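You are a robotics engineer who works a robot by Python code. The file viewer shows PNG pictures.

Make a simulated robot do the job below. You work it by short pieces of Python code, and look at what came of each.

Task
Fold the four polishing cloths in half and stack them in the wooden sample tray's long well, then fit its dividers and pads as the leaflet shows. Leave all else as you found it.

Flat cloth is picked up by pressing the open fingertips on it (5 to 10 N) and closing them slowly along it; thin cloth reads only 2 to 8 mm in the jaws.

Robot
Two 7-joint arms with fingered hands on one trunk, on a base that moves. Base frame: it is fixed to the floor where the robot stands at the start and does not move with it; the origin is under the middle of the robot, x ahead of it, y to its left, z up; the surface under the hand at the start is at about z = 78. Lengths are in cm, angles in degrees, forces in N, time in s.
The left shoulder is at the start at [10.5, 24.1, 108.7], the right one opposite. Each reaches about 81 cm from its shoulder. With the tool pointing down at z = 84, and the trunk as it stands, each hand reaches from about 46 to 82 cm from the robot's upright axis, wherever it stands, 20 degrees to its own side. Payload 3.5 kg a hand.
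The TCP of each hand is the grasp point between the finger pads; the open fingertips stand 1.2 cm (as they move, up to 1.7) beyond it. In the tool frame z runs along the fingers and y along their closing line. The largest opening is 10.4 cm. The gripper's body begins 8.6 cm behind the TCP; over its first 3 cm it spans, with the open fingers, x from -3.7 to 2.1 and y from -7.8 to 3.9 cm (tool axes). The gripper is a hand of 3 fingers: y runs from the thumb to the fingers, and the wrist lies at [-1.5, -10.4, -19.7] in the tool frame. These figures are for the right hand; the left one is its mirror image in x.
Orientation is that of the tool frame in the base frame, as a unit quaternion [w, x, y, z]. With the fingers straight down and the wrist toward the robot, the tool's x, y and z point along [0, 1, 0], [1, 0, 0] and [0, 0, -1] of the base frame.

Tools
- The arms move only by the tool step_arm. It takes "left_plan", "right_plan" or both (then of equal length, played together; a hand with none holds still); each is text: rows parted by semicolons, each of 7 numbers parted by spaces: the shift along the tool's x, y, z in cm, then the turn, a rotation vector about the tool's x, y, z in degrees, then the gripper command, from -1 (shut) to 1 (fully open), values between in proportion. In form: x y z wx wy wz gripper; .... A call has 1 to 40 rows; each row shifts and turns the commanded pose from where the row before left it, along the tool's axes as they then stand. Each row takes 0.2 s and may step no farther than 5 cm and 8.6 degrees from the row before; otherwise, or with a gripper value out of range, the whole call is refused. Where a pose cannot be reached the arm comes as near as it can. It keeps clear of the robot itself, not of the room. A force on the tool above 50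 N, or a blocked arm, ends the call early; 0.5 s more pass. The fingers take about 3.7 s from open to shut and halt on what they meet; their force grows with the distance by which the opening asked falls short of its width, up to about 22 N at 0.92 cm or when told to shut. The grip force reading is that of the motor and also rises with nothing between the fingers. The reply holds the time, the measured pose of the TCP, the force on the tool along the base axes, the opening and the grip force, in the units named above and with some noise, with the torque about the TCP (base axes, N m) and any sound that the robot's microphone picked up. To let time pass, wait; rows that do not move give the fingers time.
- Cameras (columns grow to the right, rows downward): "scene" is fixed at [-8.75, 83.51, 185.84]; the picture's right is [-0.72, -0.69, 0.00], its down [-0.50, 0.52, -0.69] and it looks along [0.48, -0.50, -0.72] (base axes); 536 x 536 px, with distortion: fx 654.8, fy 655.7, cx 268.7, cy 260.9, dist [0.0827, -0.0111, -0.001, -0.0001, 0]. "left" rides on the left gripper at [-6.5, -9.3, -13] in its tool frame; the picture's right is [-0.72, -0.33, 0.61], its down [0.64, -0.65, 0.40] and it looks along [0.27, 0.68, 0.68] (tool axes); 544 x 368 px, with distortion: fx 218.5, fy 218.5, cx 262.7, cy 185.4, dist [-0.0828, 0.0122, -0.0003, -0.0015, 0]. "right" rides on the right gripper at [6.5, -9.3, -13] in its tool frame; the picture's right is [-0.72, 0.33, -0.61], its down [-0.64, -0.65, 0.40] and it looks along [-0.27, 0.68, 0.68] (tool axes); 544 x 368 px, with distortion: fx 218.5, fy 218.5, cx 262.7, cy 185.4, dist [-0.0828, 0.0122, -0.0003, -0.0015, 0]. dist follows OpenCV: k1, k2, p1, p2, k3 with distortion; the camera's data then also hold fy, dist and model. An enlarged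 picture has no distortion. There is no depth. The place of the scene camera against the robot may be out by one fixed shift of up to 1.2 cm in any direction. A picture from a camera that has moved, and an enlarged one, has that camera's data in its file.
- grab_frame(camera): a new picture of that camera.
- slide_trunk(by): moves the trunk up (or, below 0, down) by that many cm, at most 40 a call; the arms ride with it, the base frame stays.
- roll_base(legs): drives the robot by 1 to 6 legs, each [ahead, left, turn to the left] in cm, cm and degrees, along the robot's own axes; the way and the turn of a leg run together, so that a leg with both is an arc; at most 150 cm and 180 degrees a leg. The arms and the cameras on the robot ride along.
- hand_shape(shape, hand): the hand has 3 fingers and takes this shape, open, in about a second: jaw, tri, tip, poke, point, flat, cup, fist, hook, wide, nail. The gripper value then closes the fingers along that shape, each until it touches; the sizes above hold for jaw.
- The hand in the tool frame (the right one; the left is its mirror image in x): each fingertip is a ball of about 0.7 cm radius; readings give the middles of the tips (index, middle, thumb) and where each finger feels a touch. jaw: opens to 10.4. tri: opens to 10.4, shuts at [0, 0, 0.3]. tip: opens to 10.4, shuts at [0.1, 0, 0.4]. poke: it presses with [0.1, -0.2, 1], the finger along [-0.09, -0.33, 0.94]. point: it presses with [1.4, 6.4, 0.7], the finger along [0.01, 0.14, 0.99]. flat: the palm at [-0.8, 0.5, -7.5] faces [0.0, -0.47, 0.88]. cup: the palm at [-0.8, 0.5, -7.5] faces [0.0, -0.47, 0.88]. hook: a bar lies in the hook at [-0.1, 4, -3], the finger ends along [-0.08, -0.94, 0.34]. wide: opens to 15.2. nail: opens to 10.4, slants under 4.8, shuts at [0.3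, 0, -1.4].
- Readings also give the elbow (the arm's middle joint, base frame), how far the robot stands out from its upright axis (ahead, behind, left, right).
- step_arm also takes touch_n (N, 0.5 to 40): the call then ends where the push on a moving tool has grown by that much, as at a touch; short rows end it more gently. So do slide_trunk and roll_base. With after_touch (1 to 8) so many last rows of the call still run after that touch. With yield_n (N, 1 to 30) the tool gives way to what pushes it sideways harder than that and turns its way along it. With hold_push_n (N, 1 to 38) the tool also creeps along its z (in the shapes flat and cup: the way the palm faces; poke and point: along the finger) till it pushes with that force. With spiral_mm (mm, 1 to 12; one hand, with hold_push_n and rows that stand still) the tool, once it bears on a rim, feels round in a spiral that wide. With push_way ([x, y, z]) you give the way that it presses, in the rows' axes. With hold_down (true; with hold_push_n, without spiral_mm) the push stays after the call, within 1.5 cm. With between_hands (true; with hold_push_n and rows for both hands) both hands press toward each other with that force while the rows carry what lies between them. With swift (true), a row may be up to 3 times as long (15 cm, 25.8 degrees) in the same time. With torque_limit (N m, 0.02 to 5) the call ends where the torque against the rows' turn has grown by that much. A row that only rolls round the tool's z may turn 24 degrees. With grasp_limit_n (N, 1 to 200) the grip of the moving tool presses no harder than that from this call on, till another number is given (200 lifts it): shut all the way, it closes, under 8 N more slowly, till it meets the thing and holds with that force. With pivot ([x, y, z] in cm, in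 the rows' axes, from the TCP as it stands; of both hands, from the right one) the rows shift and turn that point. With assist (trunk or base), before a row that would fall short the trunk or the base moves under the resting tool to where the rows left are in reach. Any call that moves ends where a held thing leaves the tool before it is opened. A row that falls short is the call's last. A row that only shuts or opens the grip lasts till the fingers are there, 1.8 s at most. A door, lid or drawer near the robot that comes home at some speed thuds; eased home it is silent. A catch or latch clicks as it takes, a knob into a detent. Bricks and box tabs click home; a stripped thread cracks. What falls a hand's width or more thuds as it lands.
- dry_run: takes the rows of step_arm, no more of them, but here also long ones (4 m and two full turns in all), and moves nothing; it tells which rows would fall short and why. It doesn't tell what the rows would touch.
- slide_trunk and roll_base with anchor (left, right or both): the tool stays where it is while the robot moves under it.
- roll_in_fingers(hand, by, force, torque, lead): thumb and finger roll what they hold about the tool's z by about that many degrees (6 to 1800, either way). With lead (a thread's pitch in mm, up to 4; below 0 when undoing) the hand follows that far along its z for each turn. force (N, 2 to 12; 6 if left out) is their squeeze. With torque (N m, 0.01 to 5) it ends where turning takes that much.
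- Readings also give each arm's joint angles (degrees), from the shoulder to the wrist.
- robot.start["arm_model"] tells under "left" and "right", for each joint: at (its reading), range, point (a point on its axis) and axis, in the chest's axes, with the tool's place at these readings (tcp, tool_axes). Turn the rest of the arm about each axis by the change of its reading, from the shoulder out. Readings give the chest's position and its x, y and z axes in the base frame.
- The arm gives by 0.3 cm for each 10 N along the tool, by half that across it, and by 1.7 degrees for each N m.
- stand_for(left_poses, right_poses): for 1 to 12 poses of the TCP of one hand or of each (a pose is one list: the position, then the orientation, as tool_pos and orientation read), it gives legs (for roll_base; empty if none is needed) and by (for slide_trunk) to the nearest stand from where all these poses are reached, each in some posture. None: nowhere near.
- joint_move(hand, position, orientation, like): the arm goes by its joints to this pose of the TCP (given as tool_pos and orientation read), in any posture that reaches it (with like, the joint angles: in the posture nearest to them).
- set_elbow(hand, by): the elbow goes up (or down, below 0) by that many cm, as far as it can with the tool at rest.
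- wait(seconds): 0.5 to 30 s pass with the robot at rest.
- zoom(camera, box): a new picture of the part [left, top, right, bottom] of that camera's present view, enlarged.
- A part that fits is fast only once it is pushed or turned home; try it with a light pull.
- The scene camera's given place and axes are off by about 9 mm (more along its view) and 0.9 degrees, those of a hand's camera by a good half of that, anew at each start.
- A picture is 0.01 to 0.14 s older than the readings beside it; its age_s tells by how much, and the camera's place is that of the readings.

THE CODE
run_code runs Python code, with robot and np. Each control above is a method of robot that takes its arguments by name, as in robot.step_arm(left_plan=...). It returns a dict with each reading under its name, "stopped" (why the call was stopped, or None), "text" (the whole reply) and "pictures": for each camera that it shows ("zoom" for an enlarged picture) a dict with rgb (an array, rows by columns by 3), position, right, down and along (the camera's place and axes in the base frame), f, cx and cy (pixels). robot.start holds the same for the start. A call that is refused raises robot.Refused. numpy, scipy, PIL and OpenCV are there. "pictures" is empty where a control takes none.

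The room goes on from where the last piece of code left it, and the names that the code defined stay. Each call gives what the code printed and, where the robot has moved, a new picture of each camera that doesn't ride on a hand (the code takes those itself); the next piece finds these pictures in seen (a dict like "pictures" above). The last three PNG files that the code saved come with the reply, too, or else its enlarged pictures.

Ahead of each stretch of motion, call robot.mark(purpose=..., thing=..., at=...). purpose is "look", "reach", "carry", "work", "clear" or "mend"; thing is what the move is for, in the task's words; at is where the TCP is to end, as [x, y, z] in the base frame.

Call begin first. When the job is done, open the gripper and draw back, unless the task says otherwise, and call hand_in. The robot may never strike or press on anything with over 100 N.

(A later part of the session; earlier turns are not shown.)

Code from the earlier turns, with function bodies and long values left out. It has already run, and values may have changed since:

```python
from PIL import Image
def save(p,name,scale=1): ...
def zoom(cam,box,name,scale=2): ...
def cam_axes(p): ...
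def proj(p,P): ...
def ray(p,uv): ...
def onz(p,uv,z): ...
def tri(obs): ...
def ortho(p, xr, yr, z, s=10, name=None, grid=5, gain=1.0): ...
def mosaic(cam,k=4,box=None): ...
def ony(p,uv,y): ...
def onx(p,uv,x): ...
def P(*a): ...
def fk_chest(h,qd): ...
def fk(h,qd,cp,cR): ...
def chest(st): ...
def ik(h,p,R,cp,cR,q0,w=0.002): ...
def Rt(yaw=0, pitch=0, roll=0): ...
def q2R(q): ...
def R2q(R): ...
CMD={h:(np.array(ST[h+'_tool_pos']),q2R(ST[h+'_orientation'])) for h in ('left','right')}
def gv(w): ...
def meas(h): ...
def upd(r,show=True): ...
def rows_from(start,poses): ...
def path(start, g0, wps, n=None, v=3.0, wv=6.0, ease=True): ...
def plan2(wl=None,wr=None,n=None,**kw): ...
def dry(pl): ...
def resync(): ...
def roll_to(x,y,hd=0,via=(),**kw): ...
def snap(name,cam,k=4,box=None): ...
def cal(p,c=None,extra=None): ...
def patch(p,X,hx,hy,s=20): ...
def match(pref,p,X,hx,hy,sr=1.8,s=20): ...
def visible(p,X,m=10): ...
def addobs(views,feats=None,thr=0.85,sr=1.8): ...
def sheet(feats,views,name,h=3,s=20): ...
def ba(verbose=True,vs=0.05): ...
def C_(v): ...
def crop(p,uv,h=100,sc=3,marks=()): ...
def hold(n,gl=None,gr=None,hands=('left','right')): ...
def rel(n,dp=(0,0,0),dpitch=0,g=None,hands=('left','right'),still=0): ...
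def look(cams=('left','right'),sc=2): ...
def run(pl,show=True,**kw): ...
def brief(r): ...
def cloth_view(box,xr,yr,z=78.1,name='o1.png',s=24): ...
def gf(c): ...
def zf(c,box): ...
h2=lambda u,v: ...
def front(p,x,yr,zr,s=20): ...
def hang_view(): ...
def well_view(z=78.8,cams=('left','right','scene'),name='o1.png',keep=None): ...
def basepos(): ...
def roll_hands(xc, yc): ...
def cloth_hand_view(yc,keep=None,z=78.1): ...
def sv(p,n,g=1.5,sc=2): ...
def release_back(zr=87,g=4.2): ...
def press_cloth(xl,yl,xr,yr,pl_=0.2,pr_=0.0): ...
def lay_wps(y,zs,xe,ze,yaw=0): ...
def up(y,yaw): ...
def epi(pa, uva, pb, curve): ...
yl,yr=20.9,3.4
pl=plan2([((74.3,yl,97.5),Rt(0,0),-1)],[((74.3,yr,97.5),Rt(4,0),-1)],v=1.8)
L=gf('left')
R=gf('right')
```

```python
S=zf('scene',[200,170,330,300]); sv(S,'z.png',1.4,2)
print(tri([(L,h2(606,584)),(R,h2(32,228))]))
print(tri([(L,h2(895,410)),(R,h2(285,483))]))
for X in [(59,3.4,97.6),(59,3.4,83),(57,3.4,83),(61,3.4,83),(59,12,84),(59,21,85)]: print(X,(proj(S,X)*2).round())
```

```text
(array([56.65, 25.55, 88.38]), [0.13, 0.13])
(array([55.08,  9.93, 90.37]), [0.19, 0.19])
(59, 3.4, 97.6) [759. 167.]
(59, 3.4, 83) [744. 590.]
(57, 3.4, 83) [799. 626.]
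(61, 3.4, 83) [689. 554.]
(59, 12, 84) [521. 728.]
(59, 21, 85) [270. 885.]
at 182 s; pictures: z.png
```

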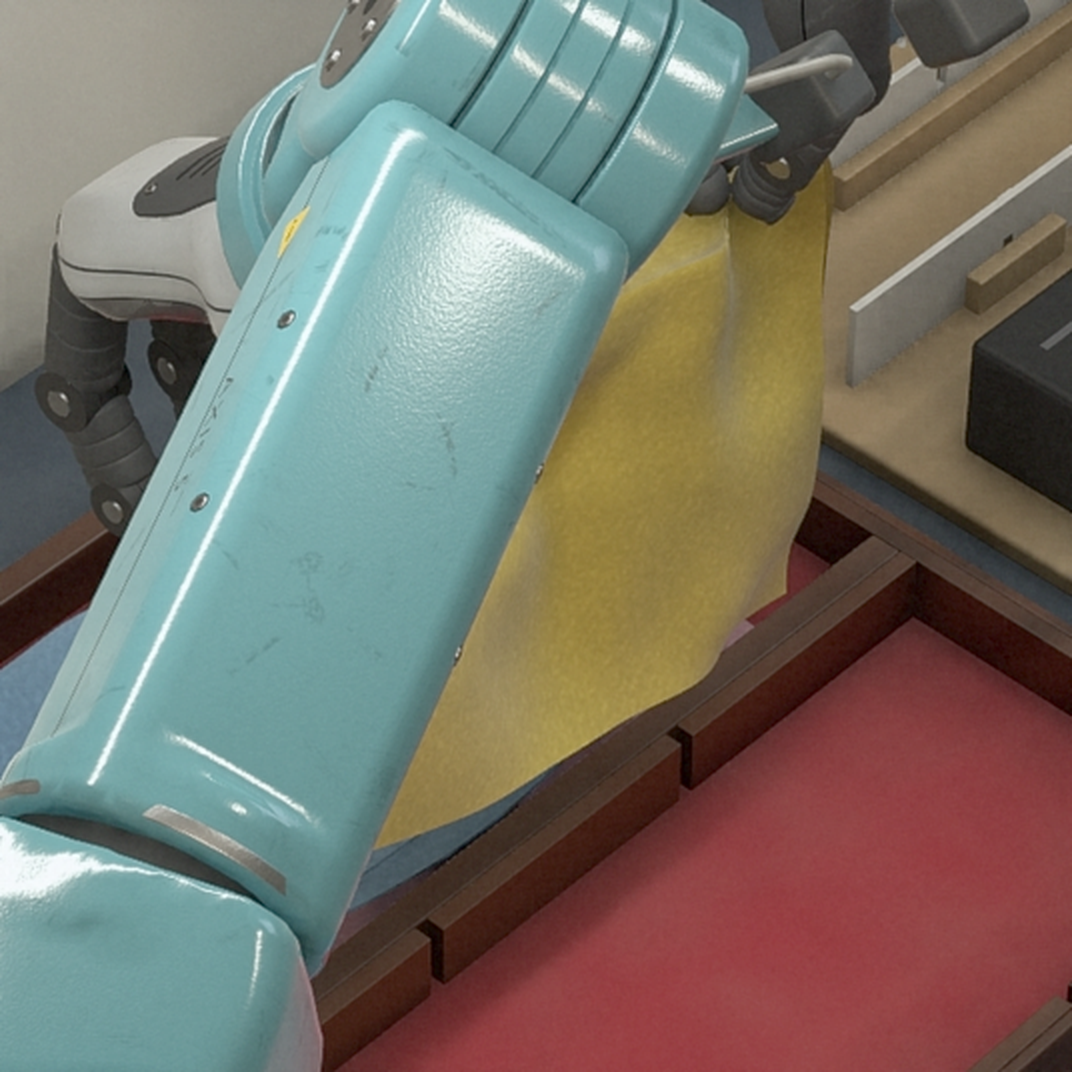

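```python
for uv in [(785,595),(705,678),(600,735),(480,810),(380,848)]:
    print(uv)
    for z in (83,84,85,86,87):
        X=onz(S,h2(*uv),z); print('   ',X.round(1),(proj(L,X)*2).round(),(proj(R,X)*2).round(),round(np.linalg.norm(X-[59,4.2,97.6]),1))
```

```text
(785, 595)
    [58.1  2.8 83. ] [961. 335.] [389. 543.] 14.7
    [57.4  3.6 84. ] [962. 344.] [378. 542.] 13.7
    [56.7  4.4 85. ] [963. 354.] [367. 542.] 12.8
    [56.1  5.2 86. ] [965. 365.] [355. 541.] 12.0
    [55.4  6.  87. ] [966. 377.] [341. 540.] 11.3
(705, 678)
    [57.5  6.6 83. ] [911. 388.] [335. 512.] 14.9
    [56.8  7.3 84. ] [910. 399.] [322. 510.] 14.1
    [56.2  8.1 85. ] [909. 410.] [308. 508.] 13.5
    [55.5  8.9 86. ] [908. 423.] [292. 506.] 13.0
    [54.8  9.6 87. ] [907. 438.] [274. 503.] 12.6
(600, 735)
    [58. 10. 83.] [850. 420.] [296. 468.] 15.8
    [57.4 10.8 84. ] [847. 432.] [281. 464.] 15.2
    [56.7 11.5 85. ] [844. 444.] [265. 460.] 14.7
    [56.  12.2 86. ] [840. 458.] [248. 455.] 14.4
    [55.4 12.9 87. ] [836. 473.] [228. 450.] 14.2
(480, 810)
    [58.4 14.2 83. ] [785. 460.] [245. 417.] 17.7
    [57.7 14.8 84. ] [780. 472.] [229. 411.] 17.3
    [57.1 15.5 85. ] [774. 485.] [210. 404.] 17.0
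    [56.4 16.2 86. ] [769. 499.] [190. 396.] 16.9
    [55.7 16.9 87. ] [762. 515.] [167. 388.] 16.9
(380, 848)
    [59.3 16.9 83. ] [737. 475.] [221. 375.] 19.3
    [58.6 17.5 84. ] [731. 487.] [204. 367.] 19.1
    [57.9 18.2 85. ] [724. 500.] [185. 358.] 18.9
    [57.3 18.9 86. ] [717. 514.] [164. 349.] 18.8
    [56.6 19.5 87. ] [709. 529.] [140. 338.] 18.8
at 182 s; pictures: none, as the robot has not moved
```

```python
robot.mark(purpose="carry",thing="yellow polishing cloth",at=[62,12,82.5])
yl,yr=20.9,3.4
WL=[((70,yl,97.0),Rt(0,0),-1),((74.2,yl,95.0),Rt(0,0),-1)]
WR=[((70,yr,98.0),Rt(4,0),-1),((74.0,yr,97.6),Rt(4,0),-1)]
run(plan2(WL,WR,v=1.6),False)
WL=[((74.1,yl,93.2),Rt(0,0),-1),((71.3,yl,90.8),Rt(0,0),-1),((67.0,yl,87.0),Rt(0,1),-1),((63.6,yl,84.2),Rt(0,2),-1),((61.8,yl,82.6),Rt(0,2),-1)]
WR=[((73.9,yr,95.8),Rt(4,0),-1),((71.4,yr,92.0),Rt(4,0),-1),((67.6,yr,87.6),Rt(4,1),-1),((64.7,yr,84.4),Rt(4,2),-1),((63.2,yr,82.6),Rt(4,2),-1)]
run(plan2(WL,WR,v=1.2))
L=gf('left');R=gf('right')
sv(L,'l.png');sv(R,'r.png'); well_view(81.3,('left','right'))
```

```text
t 190.5 stopped: None base [-0.93, 8.2, 0.6]
  left [61.81, 20.87, 82.61] ypr [ 0.   1.7 -0.1] F [0.0, -0.7, 0.8] w 0.2 gf 21.9
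  right [63.18, 3.39, 82.62] ypr [4.1 1.6 0.1] F [0.2, 0.2, 0.6] w 0.53 gf 22.3
at 191 s; pictures: scene, l.png, r.png, o1.png
```

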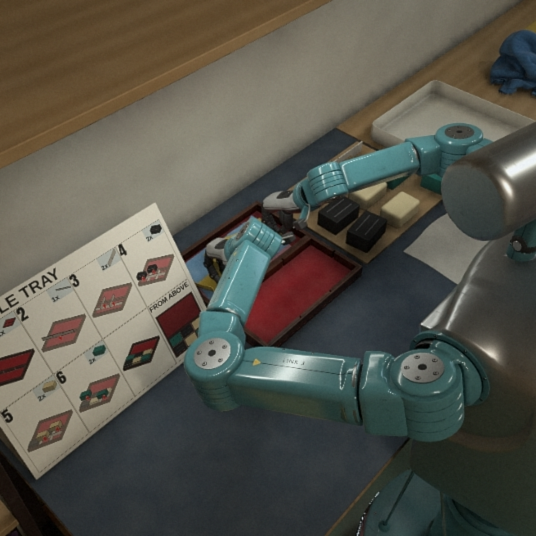

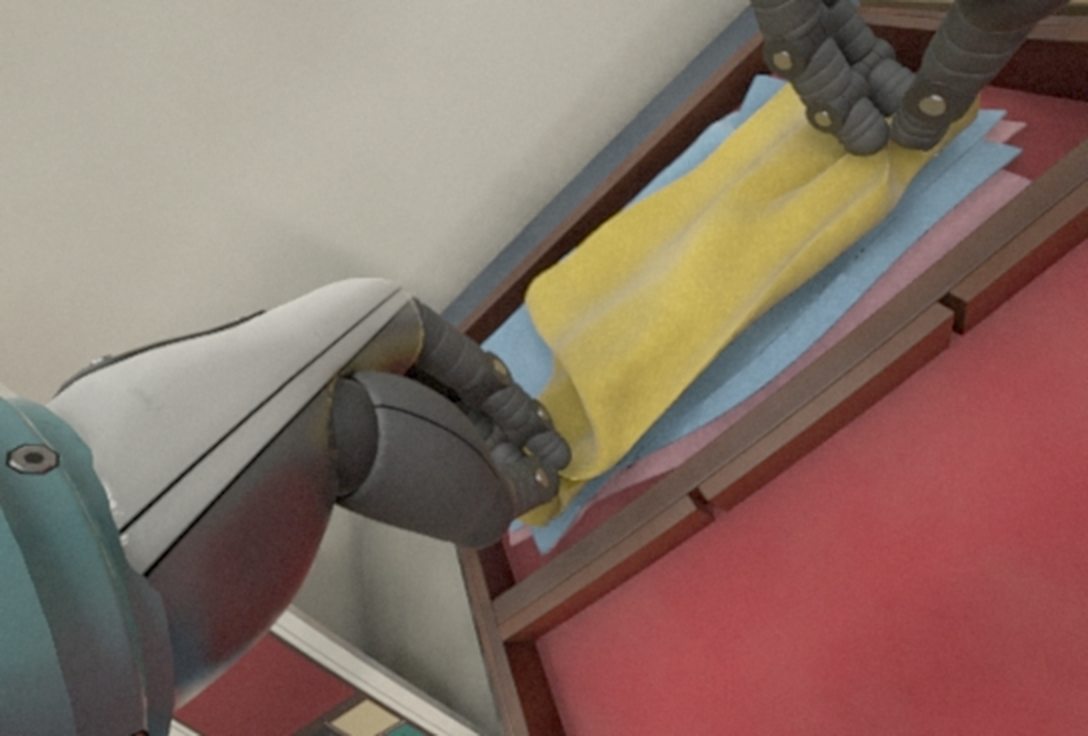

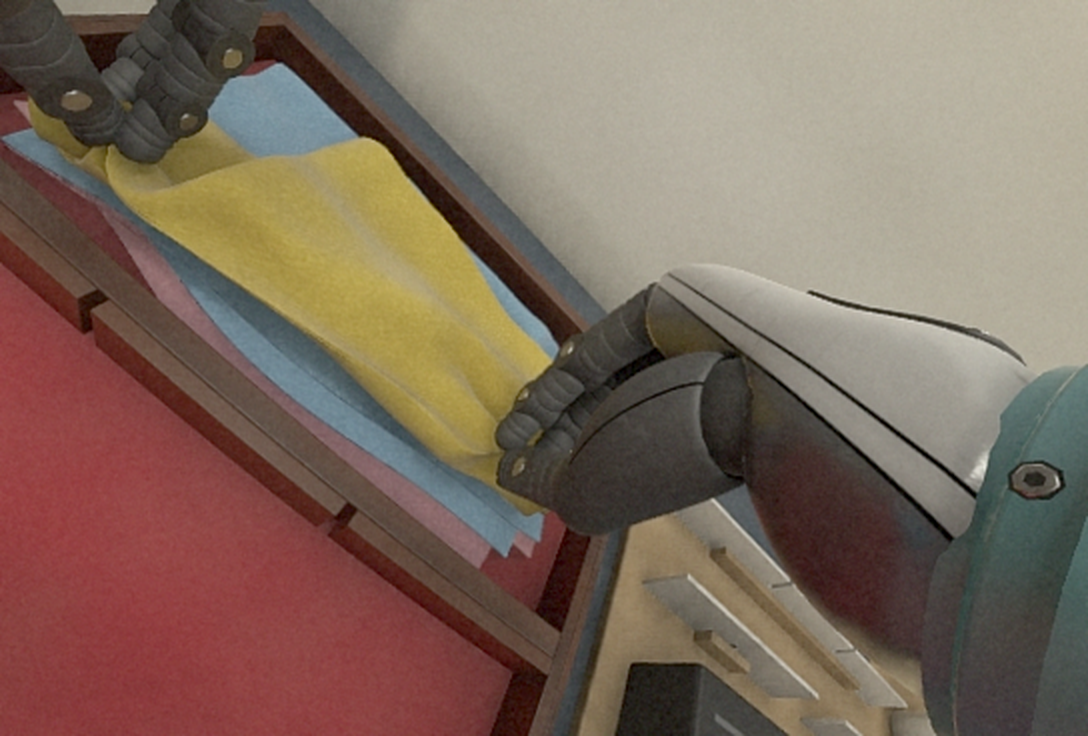

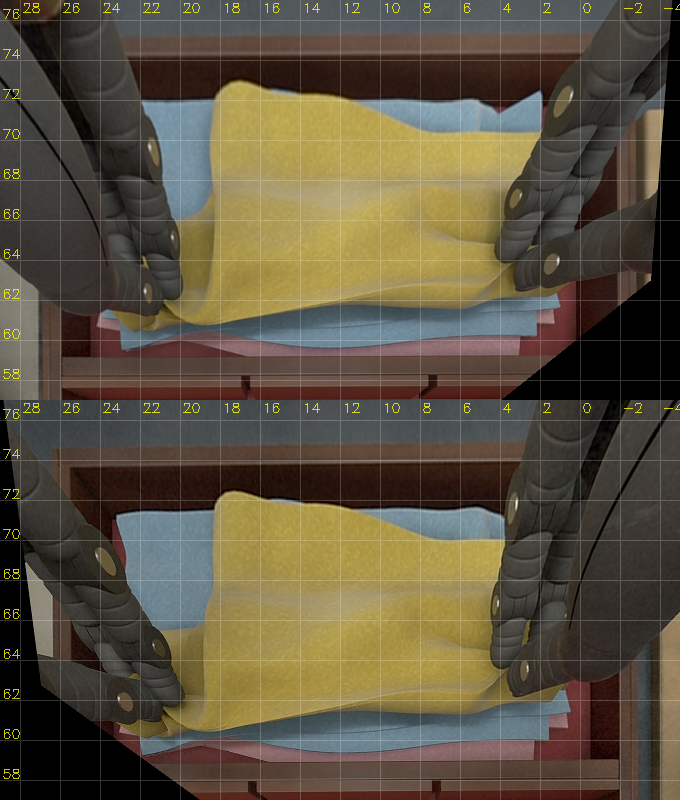

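```python
robot.mark(purpose="mend",thing="yellow polishing cloth (corners tucked under)",at=[25,12,97.5])
yl,yr=20.9,3.4
WL=[((63.5,yl,87),Rt(0,0),-1),((65,yl,93),Rt(0,0),-1),((63,yl,97),Rt(0,0),-1),((54,yl,97.5),Rt(0,0),-1),((45,yl,96.5),Rt(0,0),-1)]
WR=[((64.5,yr,87),Rt(4,0),-1),((65.5,yr,93.5),Rt(4,0),-1),((63,yr,98.5),Rt(4,0),-1),((54,yr,99),Rt(4,0),-1),((45,yr,98),Rt(4,0),-1)]
run(plan2(WL,WR,v=1.8))
well_view(80.0,('scene',))
roll_to(-21.5,8.5)
L=gf('left');R=gf('right')
sv(L,'l.png');sv(R,'r.png')
```

```text
t 196.2 stopped: None base [-0.93, 8.2, 0.6]
  left [44.97, 20.88, 96.48] ypr [-0.1 -0.1 -0.2] F [-0.1, -0.5, 0.3] w 0.2 gf 21.5
  right [44.96, 3.37, 97.96] ypr [ 4.1  0.2 -0.2] F [0.4, 0.7, -0.4] w 0.53 gf 22.1
t 198.4 stopped: None base [-20.61, 8.76, -0.3]
  left [25.25, 20.75, 96.54] ypr [-0.8 -0.1 -0.2] F [0.2, -0.7, 0.2] w 0.2 gf 22.4
  right [25.05, 3.3, 97.98] ypr [ 3.4  0.1 -0.2] F [-0.4, 0.6, -0.5] w 0.53 gf 22.0
at 198 s; pictures: scene, o1.png, l.png, r.png
```

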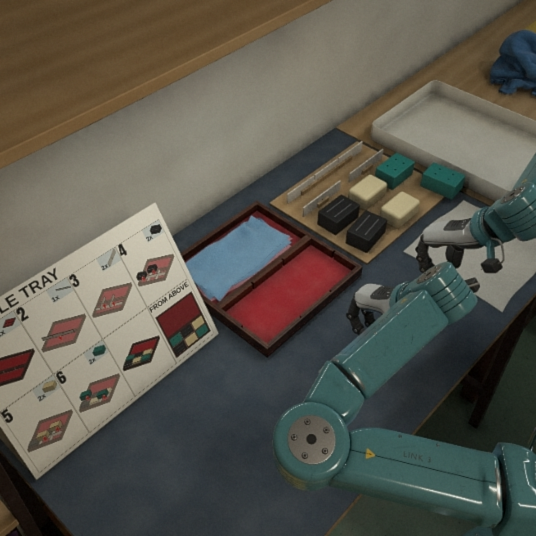

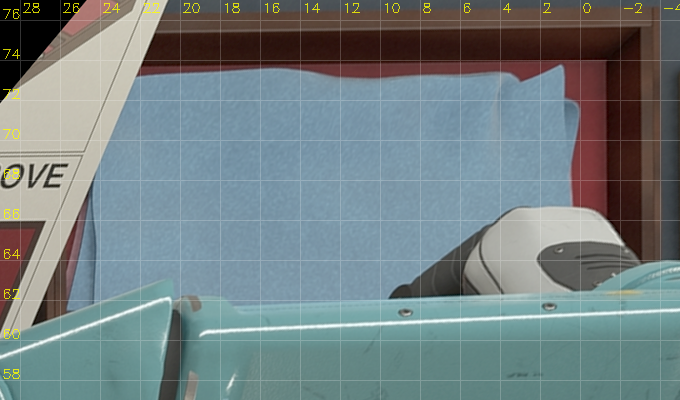

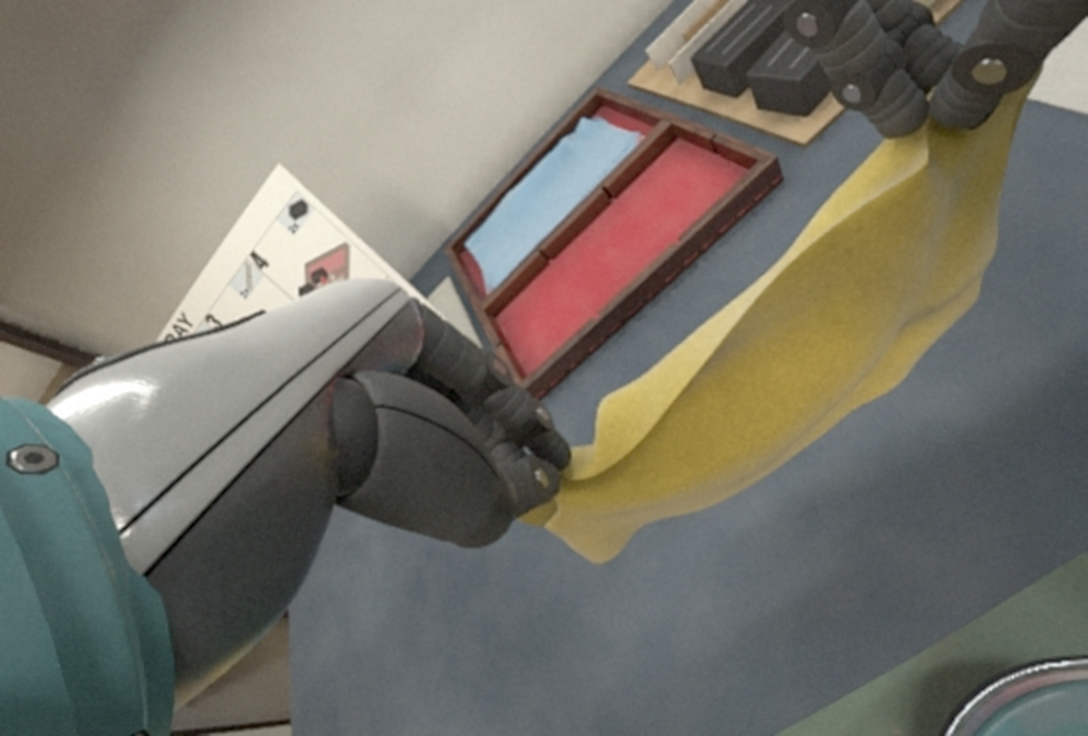

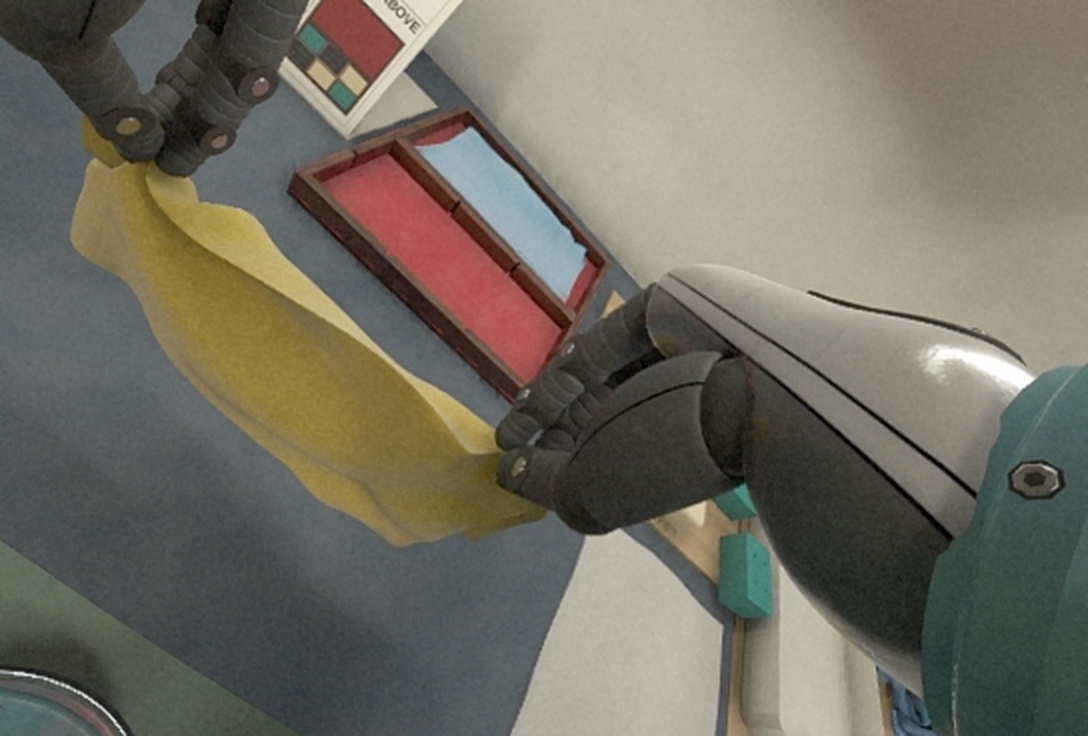

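```python
robot.mark(purpose="mend",thing="yellow polishing cloth (lay it down with the top layer overhanging)",at=[34,12,81])
yl,yr=20.9,3.2
WL=[((24.8,yl,92.5),Rt(0,0),-1),((25.0,yl,89.5),Rt(0,0),-1),((27.5,yl,86.8),Rt(0,0),-1),((31,yl,83.8),Rt(0,2),-1),((33,yl,82.0),Rt(0,3),-1)]
WR=[((24.6,yr,94.5),Rt(4,0),-1),((25.3,yr,91.8),Rt(4,0),-1),((28.5,yr,88.3),Rt(4,0),-1),((32.3,yr,84.6),Rt(4,2),-1),((34.6,yr,82.3),Rt(4,3),-1)]
run(plan2(WL,WR,v=1.2))
L=gf('left');R=gf('right')
sv(L,'l.png');sv(R,'r.png'); cloth_hand_view(12)
```

```text
t 203.7 stopped: None base [-20.88, 9.01, -0.2]
  left [33.0, 20.91, 81.95] ypr [-0.   3.2  0.1] F [-0.1, -0.7, 0.5] w 0.17 gf 21.2
  right [34.59, 3.24, 82.3] ypr [4.  2.7 0.2] F [-0.5, 1.0, -0.2] w 0.53 gf 22.1
at 204 s; pictures: scene, l.png, r.png, o1.png
```

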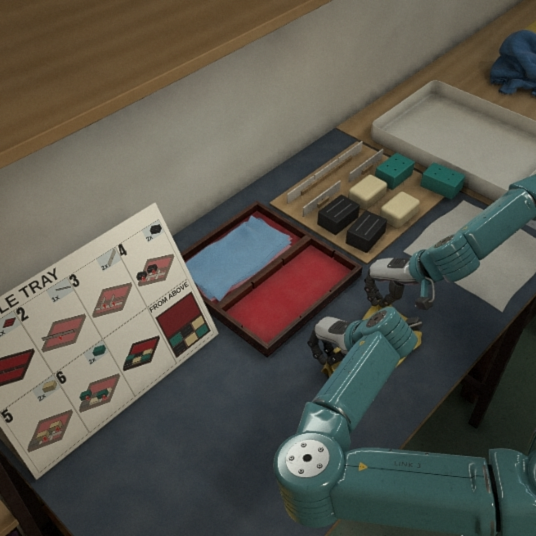

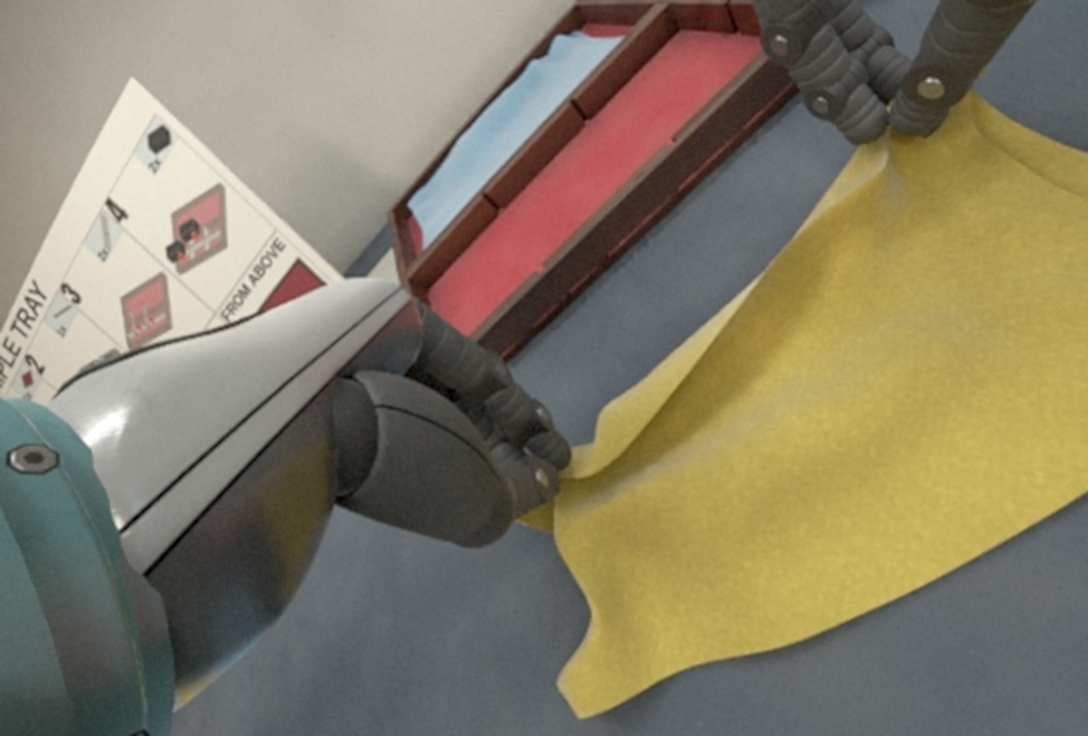

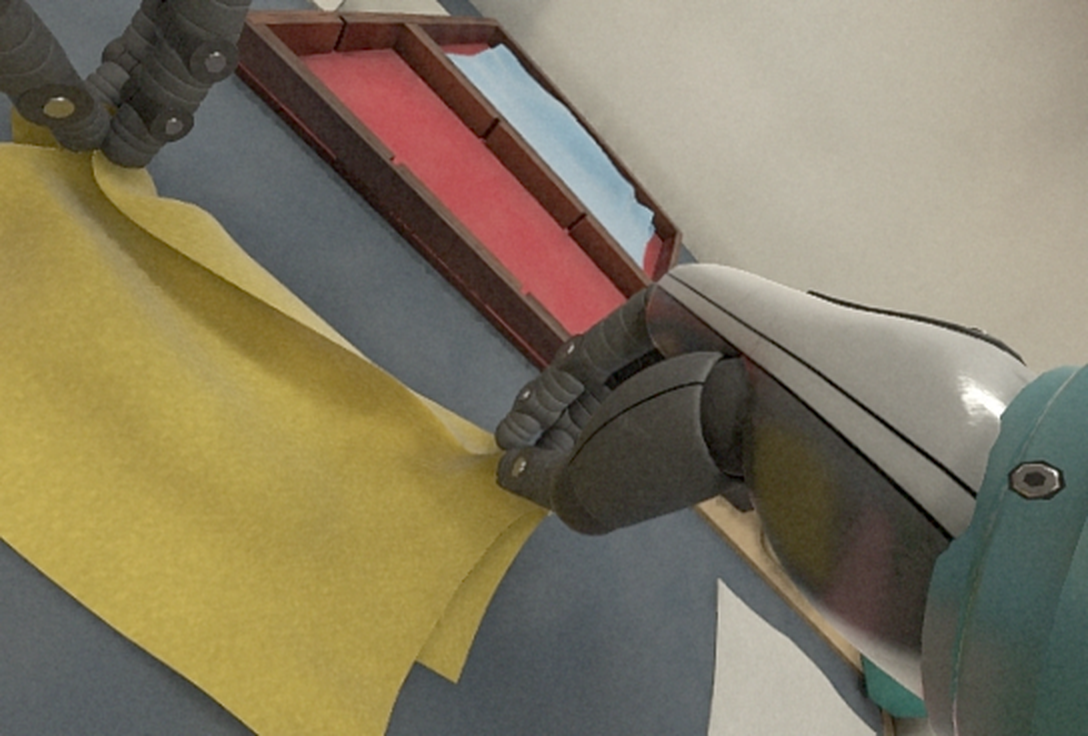

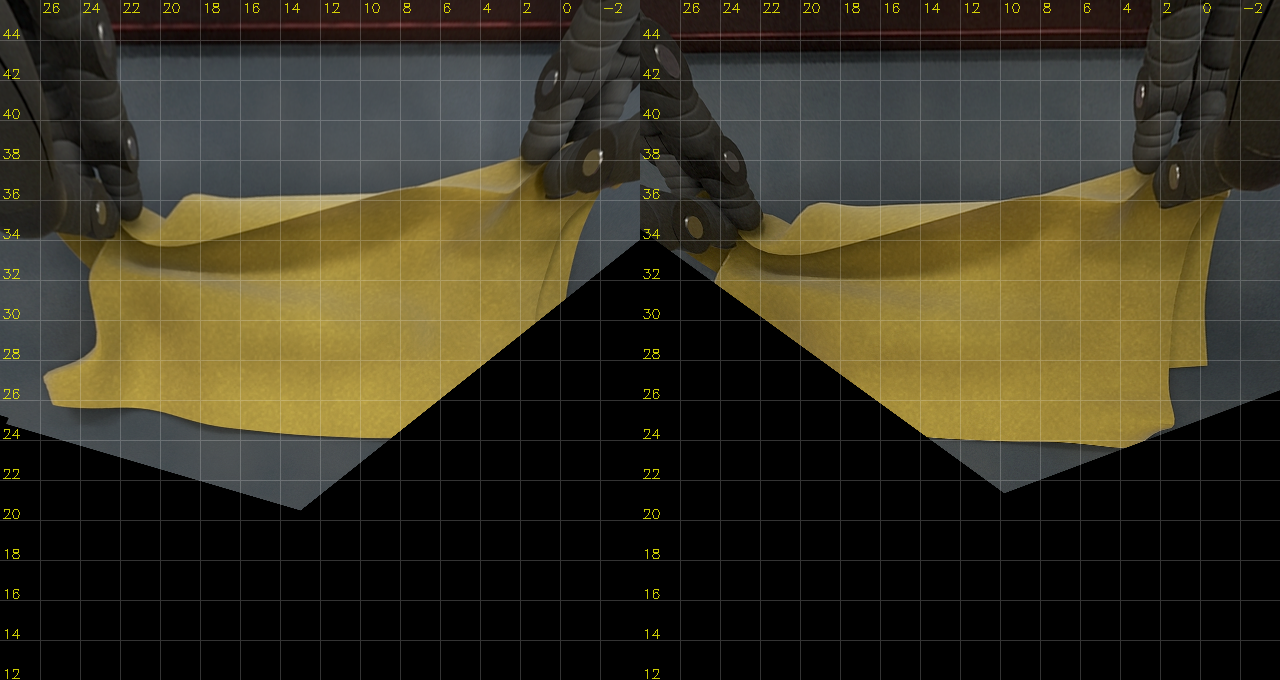

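```python
WL=[((35.0,yl+0.2,81.3),Rt(0,3),-1),((36.8,yl+0.4,80.8),Rt(0,4),-1)]
WR=[((36.2,yr,81.5),Rt(4,3),-1),((37.6,yr,80.9),Rt(4,4),-1)]
run(plan2(WL,WR,v=0.8))
L=gf('left');R=gf('right')
sv(L,'l.png');sv(R,'r.png'); cloth_hand_view(12)
```

```text
t 205.8 stopped: None base [-20.88, 9.01, -0.2]
  left [36.82, 21.28, 80.79] ypr [0.  3.7 0. ] F [-0.5, -1.7, 0.3] w 0.17 gf 21.9
  right [37.57, 3.27, 80.91] ypr [4.  4.  0.1] F [-0.8, 1.5, 0.3] w 0.53 gf 21.8
at 206 s; pictures: scene, l.png, r.png, o1.png
```

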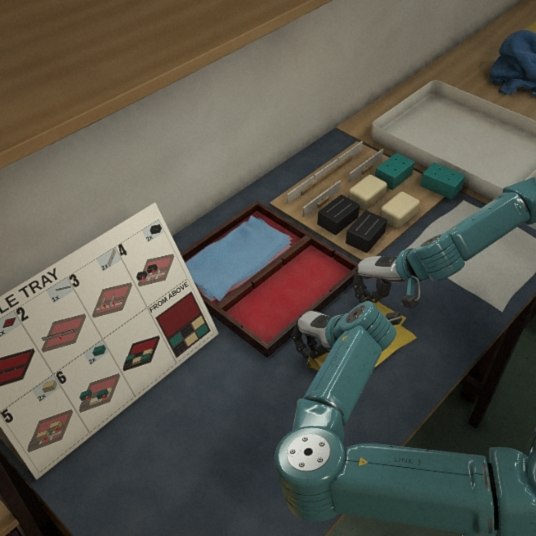

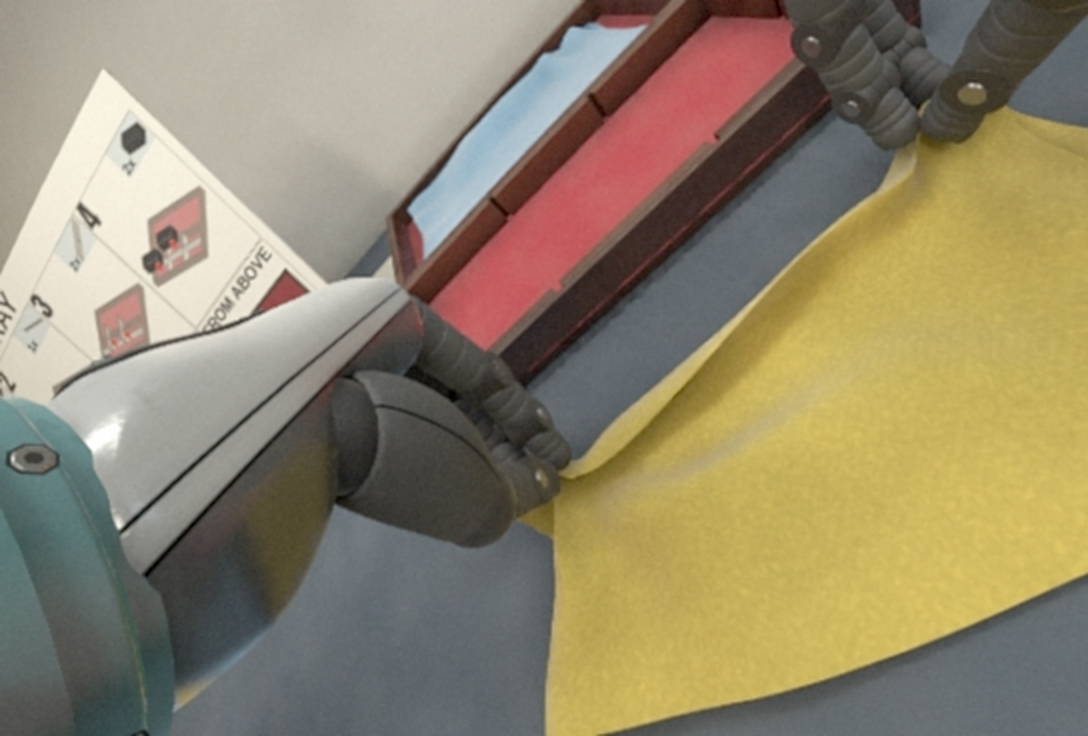

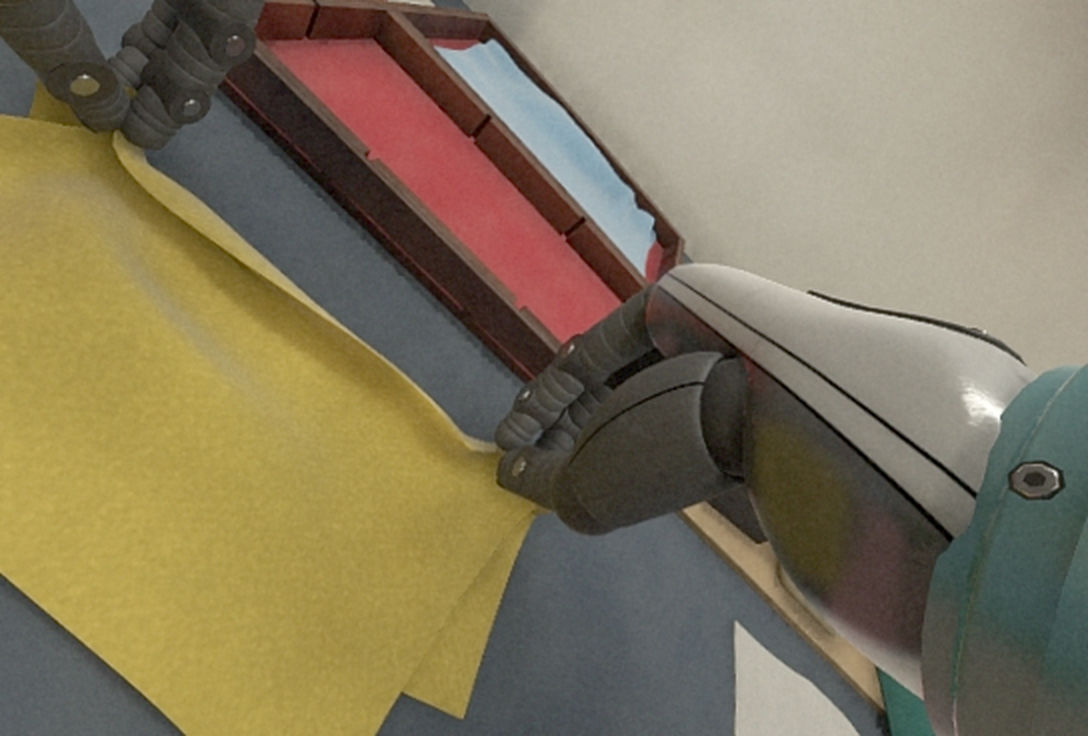

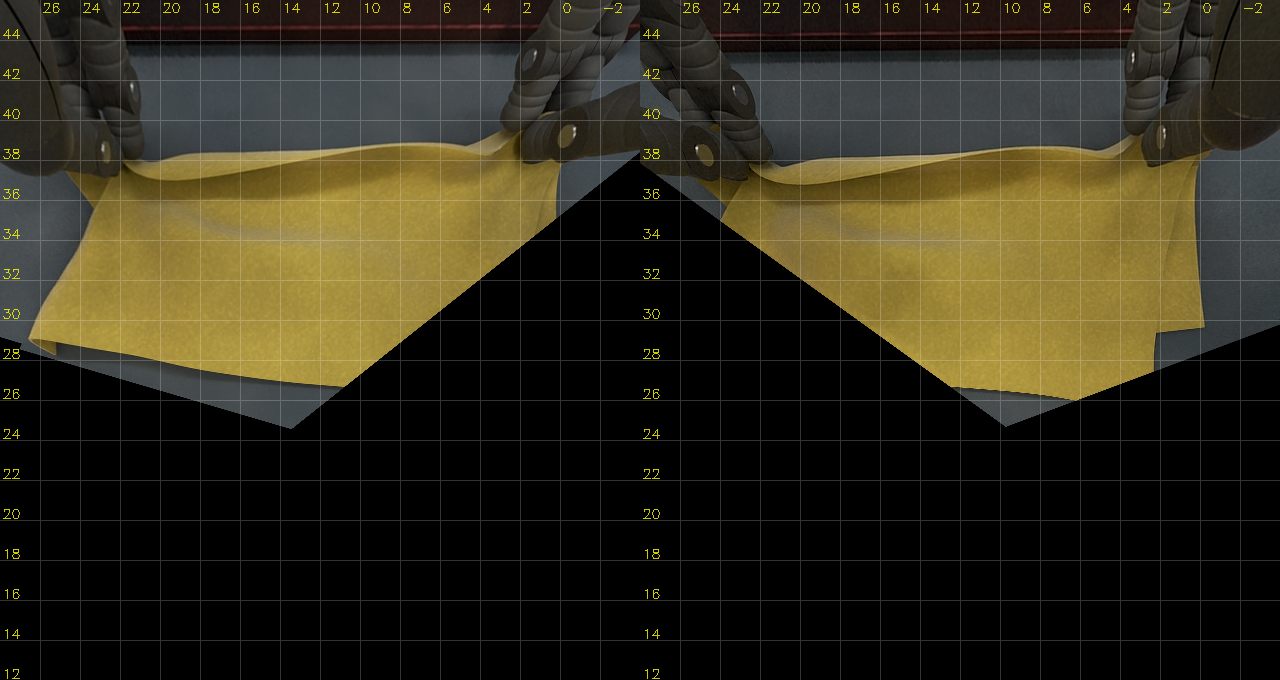

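```python
robot.mark(purpose="clear",thing="yellow polishing cloth",at=[28,12,90])
W={}
for h,yy in(('left',21.4),('right',3.0)):
    p,Rm=CMD[h]
    first=[(p+[-0.1,0,0.1],Rm,gv(1.0))]*2+[(p+[-0.2,0,0.4],Rm,gv(2.0))]*2+[(p+[-0.4,0,2.0],Rm,gv(2.6))]
    W[h]=first+path((first[-1][0],Rm),gv(2.6),[(p+[-2,0,6],Rm,gv(2.6)),(np.array([28,yy,90.]),Rt(),gv(2.6))],n=9)
run(W)
L=gf('left');R=gf('right')
sv(L,'l.png');sv(R,'r.png'); cloth_hand_view(12)
```

```text
t 209.0 stopped: None base [-20.88, 9.01, -0.2]
  left [28.1, 21.44, 89.91] ypr [0.  0.3 0. ] F [0.5, 0.3, 0.7] w 2.28 gf 0.1
  right [27.97, 3.03, 90.01] ypr [0.1 0.3 0.2] F [0.0, 0.1, 0.1] w 2.38 gf 0.1
at 209 s; pictures: scene, l.png, r.png, o1.png
```

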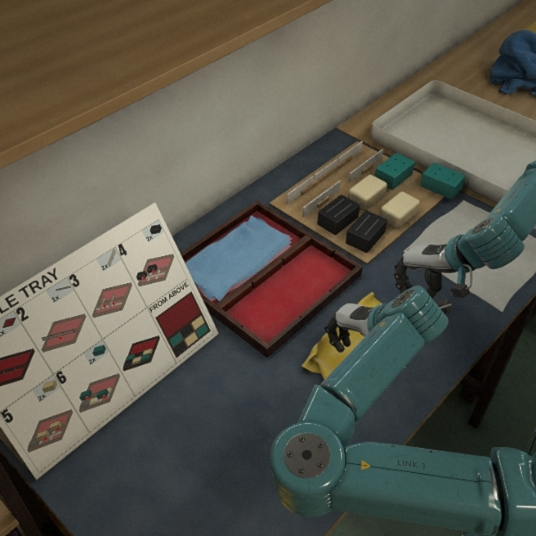

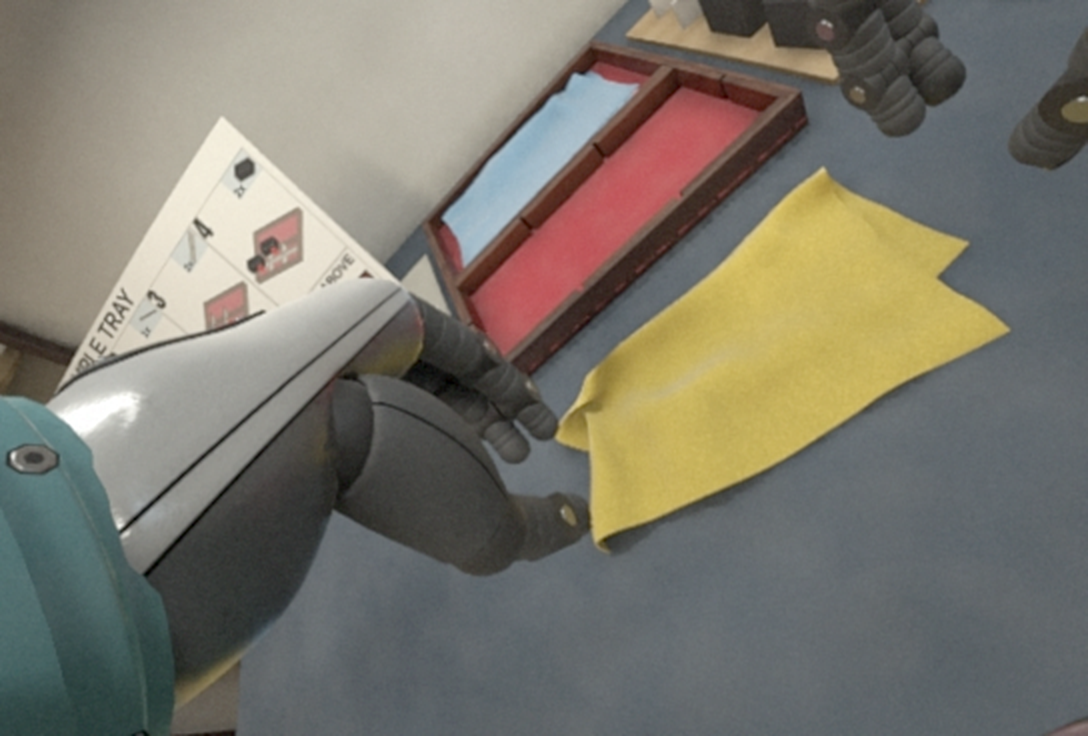

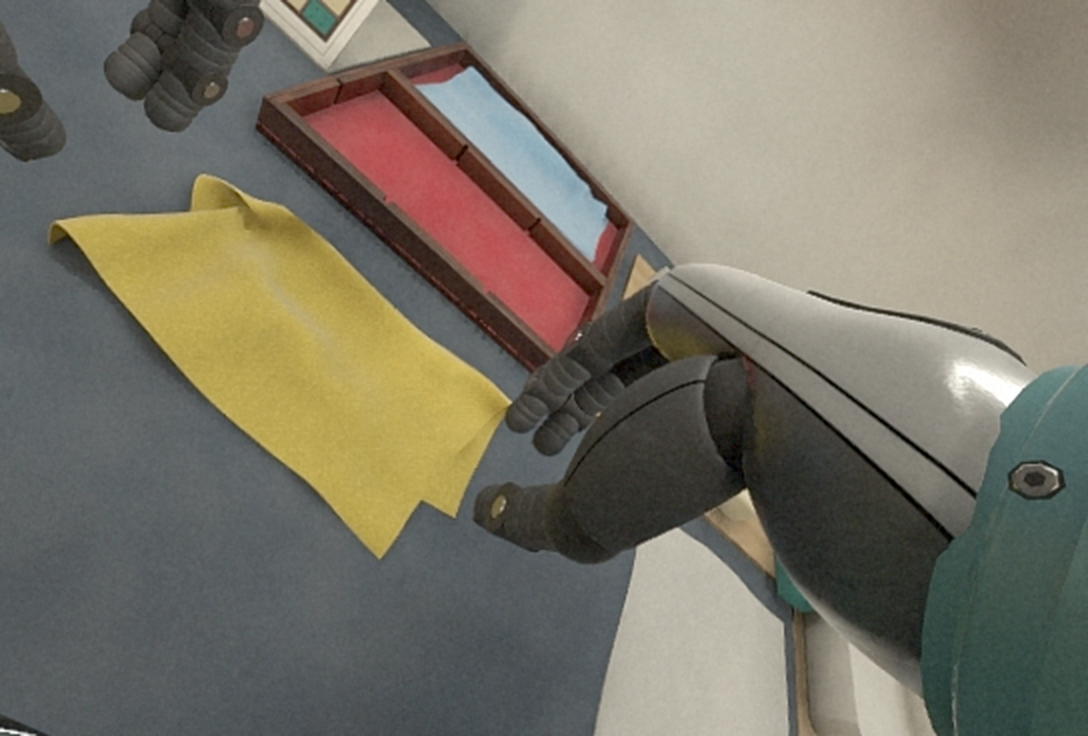

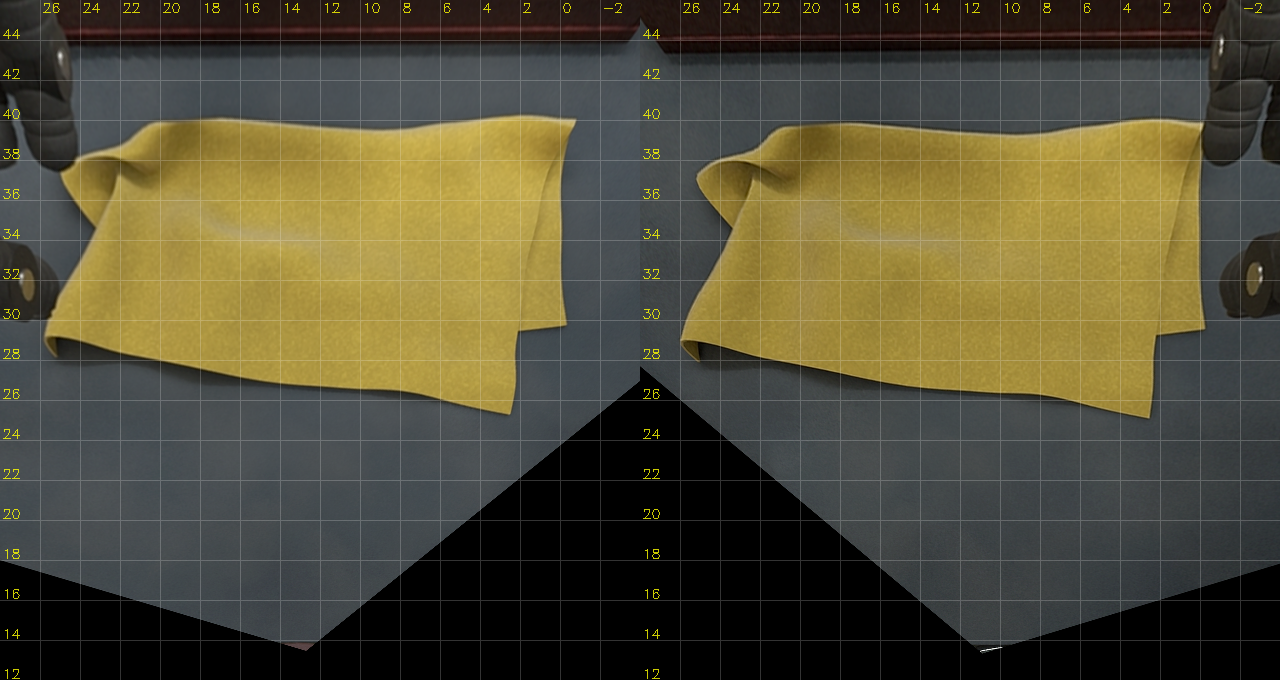

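```python
a=zf('right',[10,70,146,162]); sv(a,'a.png',1.8,2)
b=zf('left',[255,185,391,290]); sv(b,'b.png',1.8,2)
S=zf('scene',[290,290,390,390]); sv(S,'z.png',1.5,2)
```

```text
at 209 s; pictures: a.png, b.png, z.png
```

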